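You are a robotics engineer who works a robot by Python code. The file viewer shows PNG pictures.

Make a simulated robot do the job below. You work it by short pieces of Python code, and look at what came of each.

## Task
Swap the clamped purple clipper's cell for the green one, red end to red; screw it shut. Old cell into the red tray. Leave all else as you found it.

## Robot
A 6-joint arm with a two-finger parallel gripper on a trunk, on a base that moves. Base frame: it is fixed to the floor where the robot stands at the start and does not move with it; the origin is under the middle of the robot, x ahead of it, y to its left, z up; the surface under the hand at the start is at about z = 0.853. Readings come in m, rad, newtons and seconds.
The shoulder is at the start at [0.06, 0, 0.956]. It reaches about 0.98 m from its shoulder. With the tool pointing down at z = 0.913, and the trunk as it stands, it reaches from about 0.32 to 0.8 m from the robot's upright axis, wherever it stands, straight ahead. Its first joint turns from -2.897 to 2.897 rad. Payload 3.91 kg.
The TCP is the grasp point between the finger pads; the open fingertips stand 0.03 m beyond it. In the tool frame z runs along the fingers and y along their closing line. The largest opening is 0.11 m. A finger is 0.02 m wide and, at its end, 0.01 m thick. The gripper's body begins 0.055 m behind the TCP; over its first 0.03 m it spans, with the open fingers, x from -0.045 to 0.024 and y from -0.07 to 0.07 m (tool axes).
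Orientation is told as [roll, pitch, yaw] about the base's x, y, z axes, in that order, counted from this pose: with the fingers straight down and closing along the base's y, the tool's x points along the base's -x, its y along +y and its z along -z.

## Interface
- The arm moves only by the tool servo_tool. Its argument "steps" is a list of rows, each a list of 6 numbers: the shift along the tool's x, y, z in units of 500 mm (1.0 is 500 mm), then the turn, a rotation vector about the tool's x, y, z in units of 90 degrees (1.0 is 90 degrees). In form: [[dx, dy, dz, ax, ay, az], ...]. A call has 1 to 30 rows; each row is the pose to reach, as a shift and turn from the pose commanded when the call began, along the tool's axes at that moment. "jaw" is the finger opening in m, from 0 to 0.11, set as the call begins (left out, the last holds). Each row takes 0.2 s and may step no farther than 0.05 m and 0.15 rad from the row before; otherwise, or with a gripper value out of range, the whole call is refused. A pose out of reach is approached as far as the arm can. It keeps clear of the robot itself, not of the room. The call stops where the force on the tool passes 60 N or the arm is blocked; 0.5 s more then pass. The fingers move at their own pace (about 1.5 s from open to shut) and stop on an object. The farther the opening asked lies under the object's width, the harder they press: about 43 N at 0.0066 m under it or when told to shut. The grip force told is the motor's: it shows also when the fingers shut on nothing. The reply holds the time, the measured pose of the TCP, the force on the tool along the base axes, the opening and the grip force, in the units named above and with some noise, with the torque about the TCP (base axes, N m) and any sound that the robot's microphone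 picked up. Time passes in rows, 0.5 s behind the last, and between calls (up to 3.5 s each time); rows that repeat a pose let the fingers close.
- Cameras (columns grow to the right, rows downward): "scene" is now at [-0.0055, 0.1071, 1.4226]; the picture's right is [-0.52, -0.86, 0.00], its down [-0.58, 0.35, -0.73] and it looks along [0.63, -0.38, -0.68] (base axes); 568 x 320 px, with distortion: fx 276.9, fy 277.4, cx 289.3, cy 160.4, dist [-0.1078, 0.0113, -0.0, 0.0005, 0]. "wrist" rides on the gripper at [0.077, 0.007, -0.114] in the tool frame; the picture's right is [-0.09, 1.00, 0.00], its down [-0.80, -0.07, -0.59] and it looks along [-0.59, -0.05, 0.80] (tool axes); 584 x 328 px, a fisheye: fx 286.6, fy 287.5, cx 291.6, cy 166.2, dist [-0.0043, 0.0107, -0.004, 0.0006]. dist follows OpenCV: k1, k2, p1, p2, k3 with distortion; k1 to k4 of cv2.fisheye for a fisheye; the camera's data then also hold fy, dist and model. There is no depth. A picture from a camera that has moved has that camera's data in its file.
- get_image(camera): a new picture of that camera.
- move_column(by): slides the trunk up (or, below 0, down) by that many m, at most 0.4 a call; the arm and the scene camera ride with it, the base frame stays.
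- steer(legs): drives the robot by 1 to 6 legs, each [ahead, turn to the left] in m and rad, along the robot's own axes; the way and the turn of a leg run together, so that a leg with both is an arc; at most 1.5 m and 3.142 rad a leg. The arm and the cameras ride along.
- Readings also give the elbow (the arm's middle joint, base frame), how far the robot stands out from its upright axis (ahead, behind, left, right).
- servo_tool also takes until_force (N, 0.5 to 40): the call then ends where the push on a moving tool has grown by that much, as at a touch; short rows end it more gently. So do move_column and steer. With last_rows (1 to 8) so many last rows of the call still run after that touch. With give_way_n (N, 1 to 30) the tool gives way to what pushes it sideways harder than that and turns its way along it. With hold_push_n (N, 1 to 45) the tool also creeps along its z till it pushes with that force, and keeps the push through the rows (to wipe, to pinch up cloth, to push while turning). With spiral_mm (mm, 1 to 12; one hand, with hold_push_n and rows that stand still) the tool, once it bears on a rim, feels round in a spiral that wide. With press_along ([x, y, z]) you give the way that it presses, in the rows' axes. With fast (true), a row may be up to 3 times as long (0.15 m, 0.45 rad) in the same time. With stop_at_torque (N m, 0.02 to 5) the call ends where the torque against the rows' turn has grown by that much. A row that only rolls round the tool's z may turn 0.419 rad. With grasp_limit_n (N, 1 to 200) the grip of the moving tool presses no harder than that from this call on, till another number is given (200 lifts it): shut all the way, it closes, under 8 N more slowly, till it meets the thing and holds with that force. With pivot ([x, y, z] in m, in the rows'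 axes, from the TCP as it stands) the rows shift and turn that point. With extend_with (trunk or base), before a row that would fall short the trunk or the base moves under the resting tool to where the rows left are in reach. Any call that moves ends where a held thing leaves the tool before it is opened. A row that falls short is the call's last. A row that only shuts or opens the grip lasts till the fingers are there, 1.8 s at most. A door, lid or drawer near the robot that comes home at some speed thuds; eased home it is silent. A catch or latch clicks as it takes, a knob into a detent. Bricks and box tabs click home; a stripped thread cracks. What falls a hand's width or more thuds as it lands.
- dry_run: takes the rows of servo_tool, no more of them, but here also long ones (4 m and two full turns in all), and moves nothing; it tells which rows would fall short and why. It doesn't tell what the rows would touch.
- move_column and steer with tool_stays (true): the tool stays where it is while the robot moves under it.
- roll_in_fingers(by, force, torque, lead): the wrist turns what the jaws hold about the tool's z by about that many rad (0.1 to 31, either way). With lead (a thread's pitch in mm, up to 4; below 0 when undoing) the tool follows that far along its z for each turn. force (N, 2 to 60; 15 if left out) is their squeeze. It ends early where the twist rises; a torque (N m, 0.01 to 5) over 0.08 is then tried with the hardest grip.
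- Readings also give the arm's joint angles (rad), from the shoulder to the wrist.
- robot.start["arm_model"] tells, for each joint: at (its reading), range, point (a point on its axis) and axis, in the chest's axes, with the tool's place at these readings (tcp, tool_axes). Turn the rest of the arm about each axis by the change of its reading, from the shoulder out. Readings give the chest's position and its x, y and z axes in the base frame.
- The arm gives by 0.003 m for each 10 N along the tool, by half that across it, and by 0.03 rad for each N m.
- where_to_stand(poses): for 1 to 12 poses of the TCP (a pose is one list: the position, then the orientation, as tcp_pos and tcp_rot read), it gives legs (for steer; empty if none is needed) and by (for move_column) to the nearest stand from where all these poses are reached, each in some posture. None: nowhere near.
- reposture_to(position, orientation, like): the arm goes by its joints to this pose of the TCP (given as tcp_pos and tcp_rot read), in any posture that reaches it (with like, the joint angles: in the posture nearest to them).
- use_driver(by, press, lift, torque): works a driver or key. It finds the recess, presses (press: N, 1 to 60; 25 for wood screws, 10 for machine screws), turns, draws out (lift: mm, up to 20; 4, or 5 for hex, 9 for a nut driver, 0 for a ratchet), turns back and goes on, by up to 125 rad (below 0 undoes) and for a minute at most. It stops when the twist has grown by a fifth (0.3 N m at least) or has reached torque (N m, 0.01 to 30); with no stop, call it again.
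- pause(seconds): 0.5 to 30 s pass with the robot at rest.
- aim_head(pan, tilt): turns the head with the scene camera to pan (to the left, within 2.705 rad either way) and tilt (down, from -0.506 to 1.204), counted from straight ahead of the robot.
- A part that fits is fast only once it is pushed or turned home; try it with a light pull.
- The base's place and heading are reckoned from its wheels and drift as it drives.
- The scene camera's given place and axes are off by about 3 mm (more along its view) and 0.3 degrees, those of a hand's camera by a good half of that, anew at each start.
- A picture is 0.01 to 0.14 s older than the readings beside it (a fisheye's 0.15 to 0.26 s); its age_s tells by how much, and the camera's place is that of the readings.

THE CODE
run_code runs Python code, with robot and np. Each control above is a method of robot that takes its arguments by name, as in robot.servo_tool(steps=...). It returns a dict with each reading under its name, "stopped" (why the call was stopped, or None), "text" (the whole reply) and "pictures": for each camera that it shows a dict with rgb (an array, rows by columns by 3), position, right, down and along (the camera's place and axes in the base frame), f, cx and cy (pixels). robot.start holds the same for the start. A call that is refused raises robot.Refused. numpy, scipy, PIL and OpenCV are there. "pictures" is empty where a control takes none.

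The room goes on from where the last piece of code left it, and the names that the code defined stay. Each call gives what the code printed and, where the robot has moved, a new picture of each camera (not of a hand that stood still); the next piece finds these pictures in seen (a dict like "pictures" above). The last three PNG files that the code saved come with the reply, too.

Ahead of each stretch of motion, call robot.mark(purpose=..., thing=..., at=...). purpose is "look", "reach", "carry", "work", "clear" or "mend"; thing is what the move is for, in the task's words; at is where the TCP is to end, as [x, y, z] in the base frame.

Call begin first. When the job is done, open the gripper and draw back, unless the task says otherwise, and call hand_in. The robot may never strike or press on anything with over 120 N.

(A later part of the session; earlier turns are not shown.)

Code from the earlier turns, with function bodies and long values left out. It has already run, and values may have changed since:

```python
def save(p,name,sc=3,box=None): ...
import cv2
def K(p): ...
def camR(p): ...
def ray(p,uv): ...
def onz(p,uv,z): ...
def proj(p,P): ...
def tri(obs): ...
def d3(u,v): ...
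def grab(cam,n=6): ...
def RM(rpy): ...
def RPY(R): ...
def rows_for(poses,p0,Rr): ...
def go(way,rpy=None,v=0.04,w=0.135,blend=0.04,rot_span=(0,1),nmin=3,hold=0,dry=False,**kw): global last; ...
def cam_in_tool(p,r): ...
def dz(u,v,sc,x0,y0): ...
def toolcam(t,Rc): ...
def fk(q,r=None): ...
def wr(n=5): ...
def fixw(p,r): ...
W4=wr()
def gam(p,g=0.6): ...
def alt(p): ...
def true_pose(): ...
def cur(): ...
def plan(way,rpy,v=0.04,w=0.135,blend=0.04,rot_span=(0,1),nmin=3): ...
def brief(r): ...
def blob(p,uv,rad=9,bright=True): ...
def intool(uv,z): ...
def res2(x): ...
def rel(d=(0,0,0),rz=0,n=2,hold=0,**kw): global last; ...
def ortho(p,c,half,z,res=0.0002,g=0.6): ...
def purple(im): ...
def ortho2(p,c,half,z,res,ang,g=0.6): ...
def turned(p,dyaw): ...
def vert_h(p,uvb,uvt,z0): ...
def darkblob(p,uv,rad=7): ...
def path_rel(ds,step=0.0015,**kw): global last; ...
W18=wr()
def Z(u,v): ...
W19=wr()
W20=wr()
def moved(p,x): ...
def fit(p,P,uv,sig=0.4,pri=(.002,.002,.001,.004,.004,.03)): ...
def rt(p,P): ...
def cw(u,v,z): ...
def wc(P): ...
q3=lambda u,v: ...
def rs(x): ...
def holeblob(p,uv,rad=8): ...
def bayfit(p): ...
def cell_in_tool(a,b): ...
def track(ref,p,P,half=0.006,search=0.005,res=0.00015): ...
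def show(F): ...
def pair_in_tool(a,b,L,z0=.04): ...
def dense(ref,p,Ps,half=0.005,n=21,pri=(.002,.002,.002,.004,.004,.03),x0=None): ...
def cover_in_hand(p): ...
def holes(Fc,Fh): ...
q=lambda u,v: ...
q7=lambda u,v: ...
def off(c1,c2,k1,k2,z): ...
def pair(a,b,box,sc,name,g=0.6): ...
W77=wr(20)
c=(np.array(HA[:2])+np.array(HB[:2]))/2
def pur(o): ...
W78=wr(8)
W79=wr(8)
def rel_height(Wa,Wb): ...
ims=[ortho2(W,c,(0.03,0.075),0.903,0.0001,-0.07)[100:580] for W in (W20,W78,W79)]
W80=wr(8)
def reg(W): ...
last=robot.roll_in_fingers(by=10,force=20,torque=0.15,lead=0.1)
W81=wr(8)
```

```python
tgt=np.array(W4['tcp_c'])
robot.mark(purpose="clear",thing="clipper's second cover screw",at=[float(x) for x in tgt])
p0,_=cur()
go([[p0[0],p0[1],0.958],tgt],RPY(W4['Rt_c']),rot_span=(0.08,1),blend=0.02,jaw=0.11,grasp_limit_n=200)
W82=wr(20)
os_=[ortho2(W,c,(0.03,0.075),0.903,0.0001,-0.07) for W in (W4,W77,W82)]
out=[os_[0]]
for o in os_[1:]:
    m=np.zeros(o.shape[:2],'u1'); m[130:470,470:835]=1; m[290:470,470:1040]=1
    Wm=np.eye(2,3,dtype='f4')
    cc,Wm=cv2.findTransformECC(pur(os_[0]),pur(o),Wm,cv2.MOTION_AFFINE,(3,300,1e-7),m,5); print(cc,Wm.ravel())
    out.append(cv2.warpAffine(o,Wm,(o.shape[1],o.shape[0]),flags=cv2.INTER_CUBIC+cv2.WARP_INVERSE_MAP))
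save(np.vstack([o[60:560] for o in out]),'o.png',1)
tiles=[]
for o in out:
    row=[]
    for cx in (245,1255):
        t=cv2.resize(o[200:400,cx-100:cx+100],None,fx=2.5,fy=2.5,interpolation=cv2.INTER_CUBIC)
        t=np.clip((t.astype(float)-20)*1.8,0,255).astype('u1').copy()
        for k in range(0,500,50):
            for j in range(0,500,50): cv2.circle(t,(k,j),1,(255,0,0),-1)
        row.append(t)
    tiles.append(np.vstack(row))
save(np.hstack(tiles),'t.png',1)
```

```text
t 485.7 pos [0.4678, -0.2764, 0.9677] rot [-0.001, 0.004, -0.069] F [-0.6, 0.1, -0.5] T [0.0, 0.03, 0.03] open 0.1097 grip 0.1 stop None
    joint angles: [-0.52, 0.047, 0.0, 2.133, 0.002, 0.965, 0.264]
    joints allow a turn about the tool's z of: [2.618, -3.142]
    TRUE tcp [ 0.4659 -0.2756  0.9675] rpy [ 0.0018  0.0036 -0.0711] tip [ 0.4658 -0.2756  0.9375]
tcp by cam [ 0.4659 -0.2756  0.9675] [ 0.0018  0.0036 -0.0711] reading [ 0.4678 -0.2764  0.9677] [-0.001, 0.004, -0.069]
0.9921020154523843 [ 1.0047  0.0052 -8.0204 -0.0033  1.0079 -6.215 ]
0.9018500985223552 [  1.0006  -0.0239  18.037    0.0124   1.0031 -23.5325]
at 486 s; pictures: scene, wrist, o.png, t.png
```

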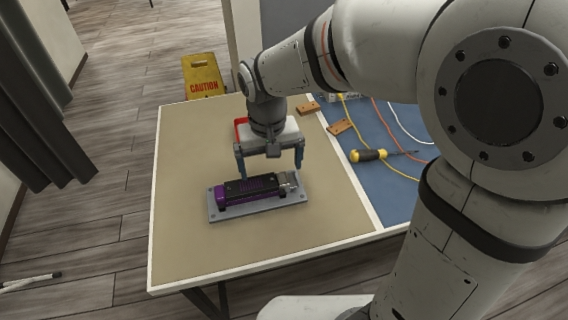

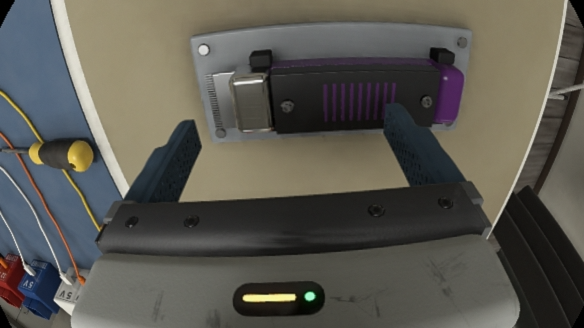

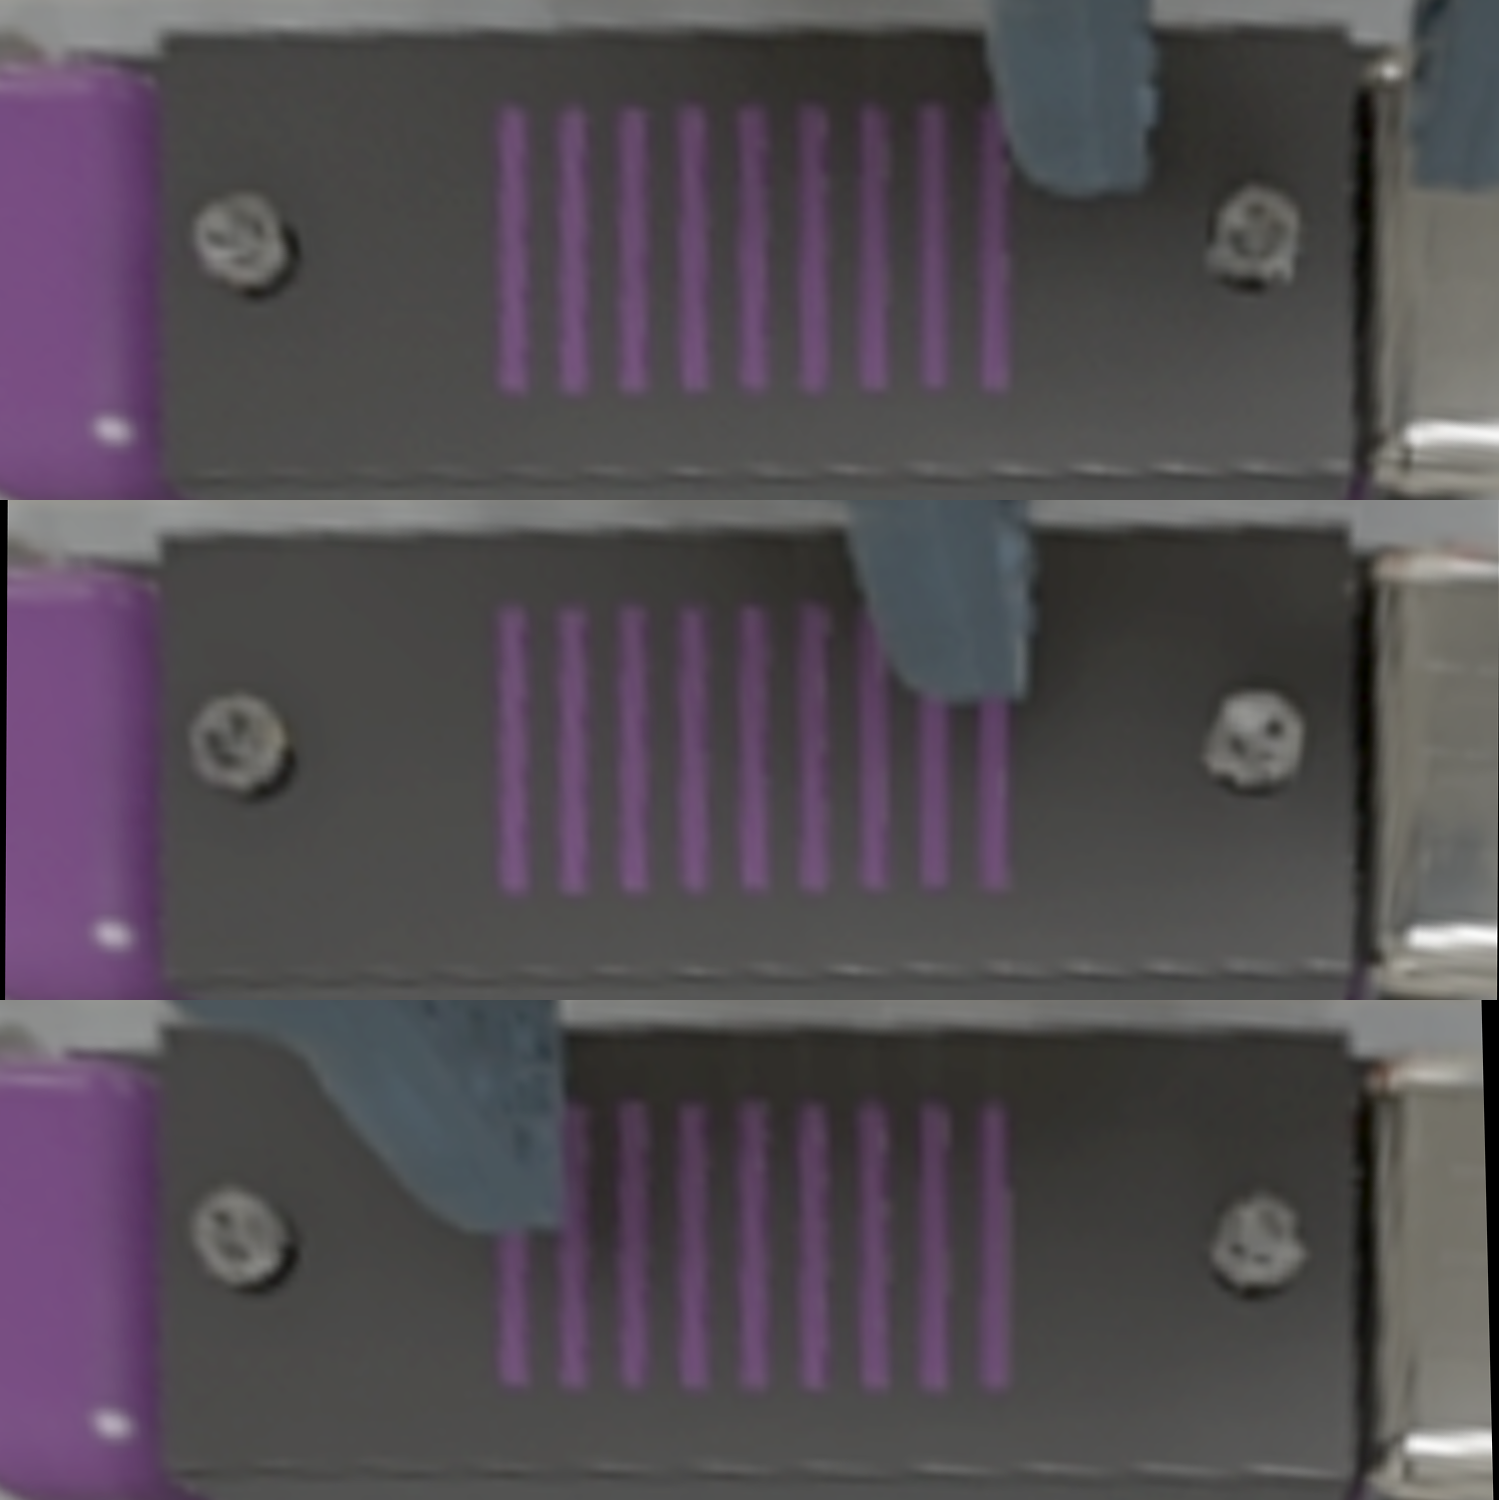

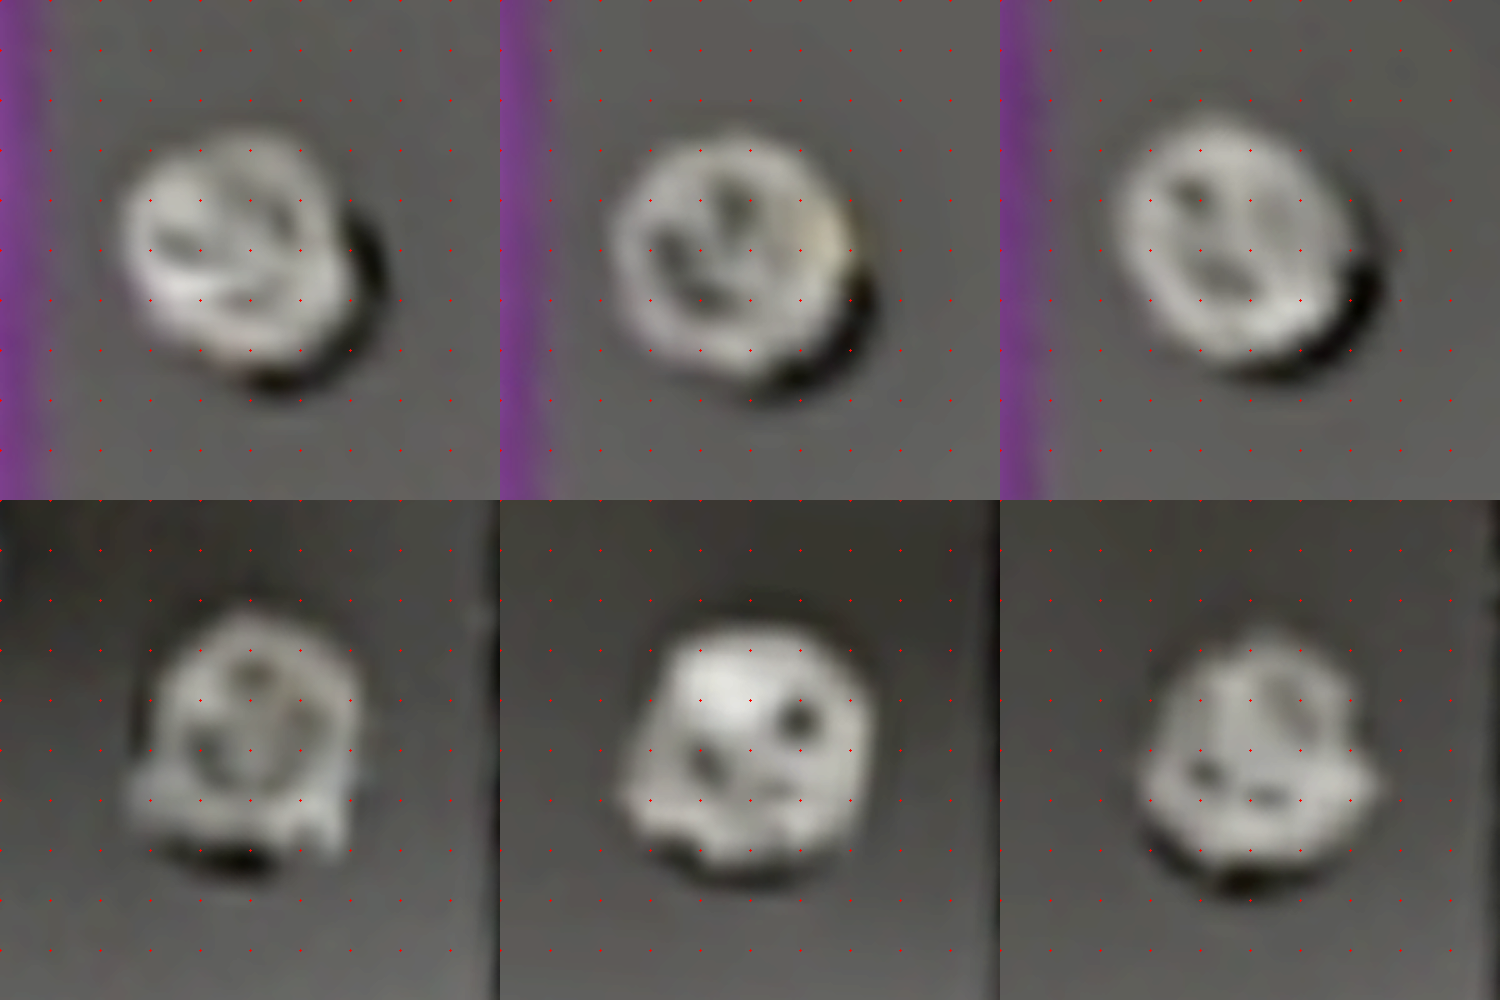

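```python
robot.mark(purpose="clear",thing="purple clipper",at=[0.43,-0.37,1.09])
go([[0.43,-0.37,1.09]],None)
S=grab('scene',8); save(S,'s.png',5,(180,80,440,240))
W83=wr(8); save(gam(W83,0.7),'w.png',2)
```

```text
t 487.3 pos [0.4311, -0.3704, 1.0879] rot [-0.002, 0.003, -0.068] F [0.2, -0.9, -0.2] T [-0.02, -0.02, -0.01] open 0.1097 grip 0.0 stop None
    joint angles: [-0.264, -0.164, 0.0, 2.005, -0.003, 1.304, 0.009]
    joints allow a turn about the tool's z of: [2.967, -2.967]
    TRUE tcp [ 0.4302 -0.3715  1.0893] rpy [-0.0032  0.0012 -0.0695] tip [ 0.4301 -0.3716  1.0593]
tcp by cam [ 0.4302 -0.3715  1.0893] [-0.0032  0.0012 -0.0695] reading [ 0.4311 -0.3704  1.0879] [-0.002, 0.003, -0.068]
at 487 s; pictures: scene, wrist, s.png, w.png
```

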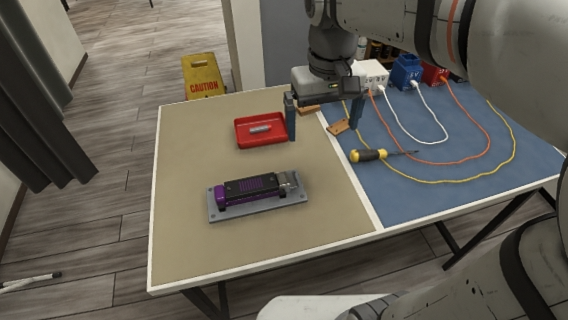

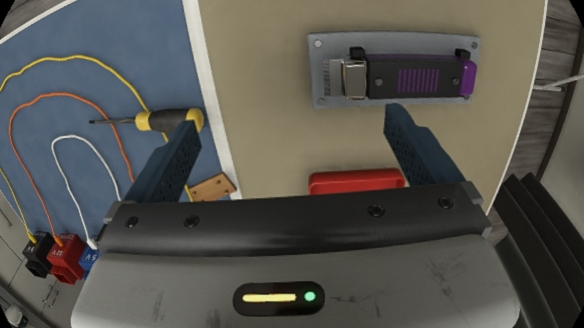

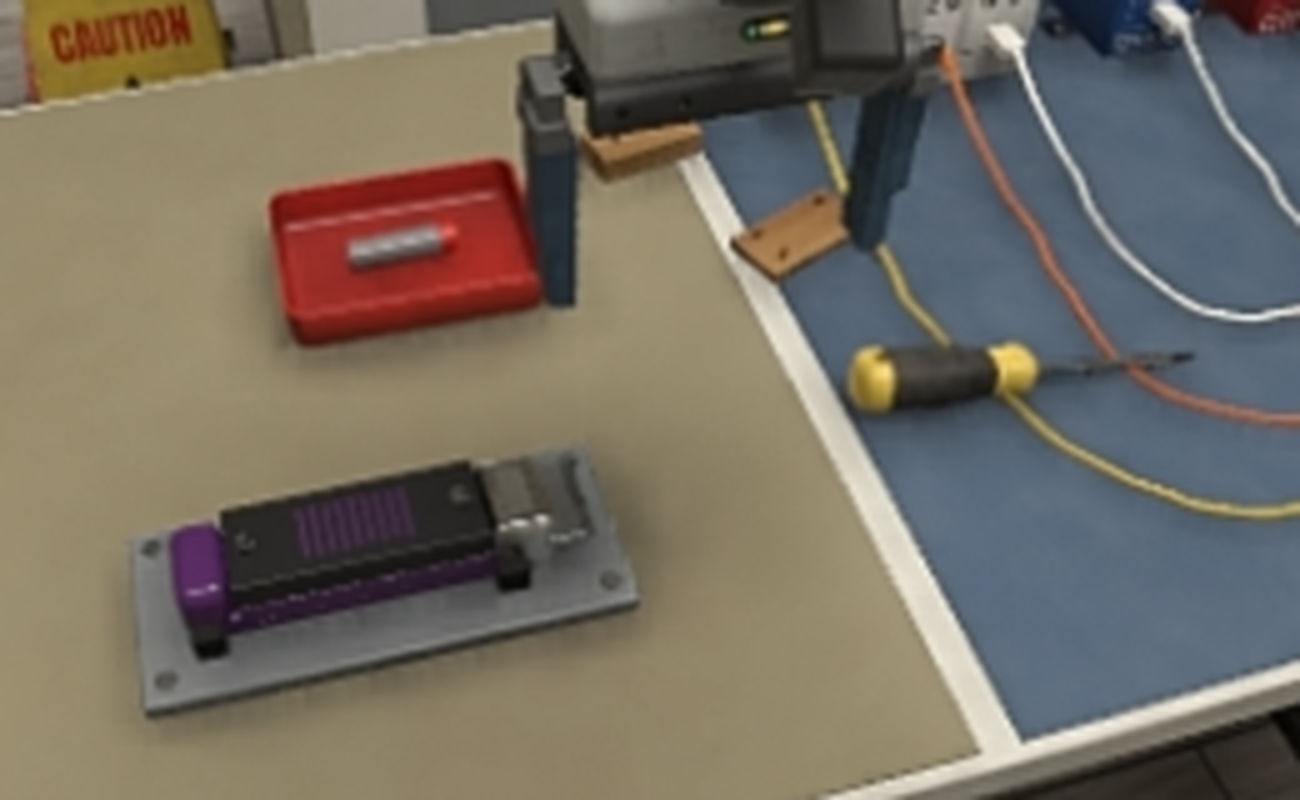

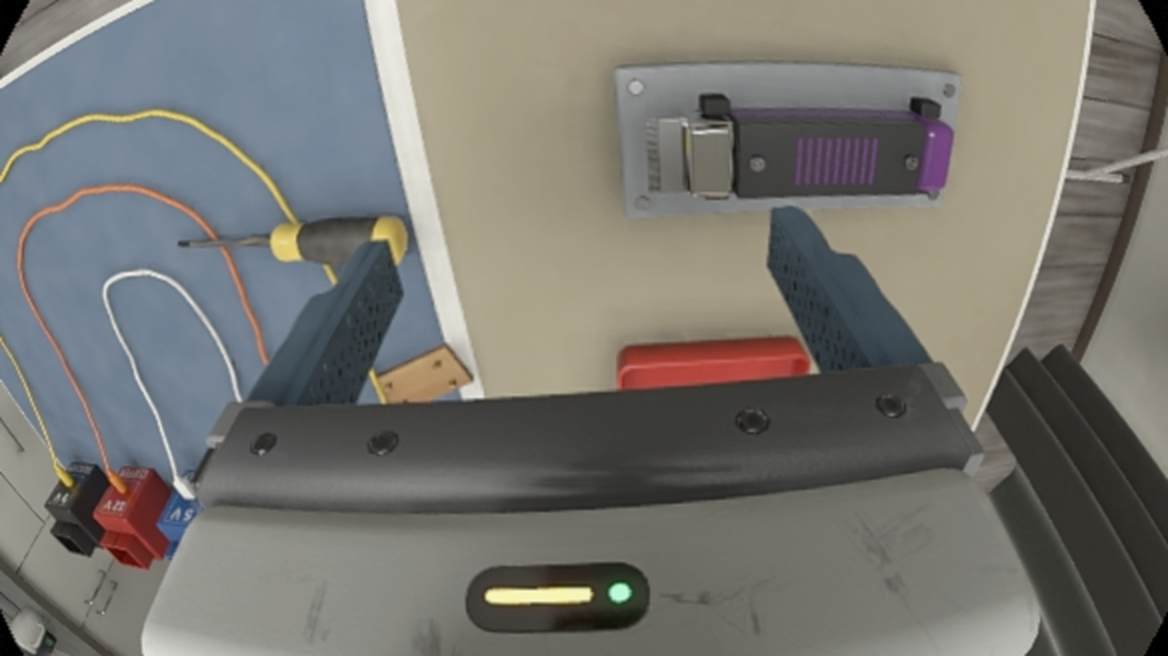

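Request:
hand_in()

```text
Handed in.
```

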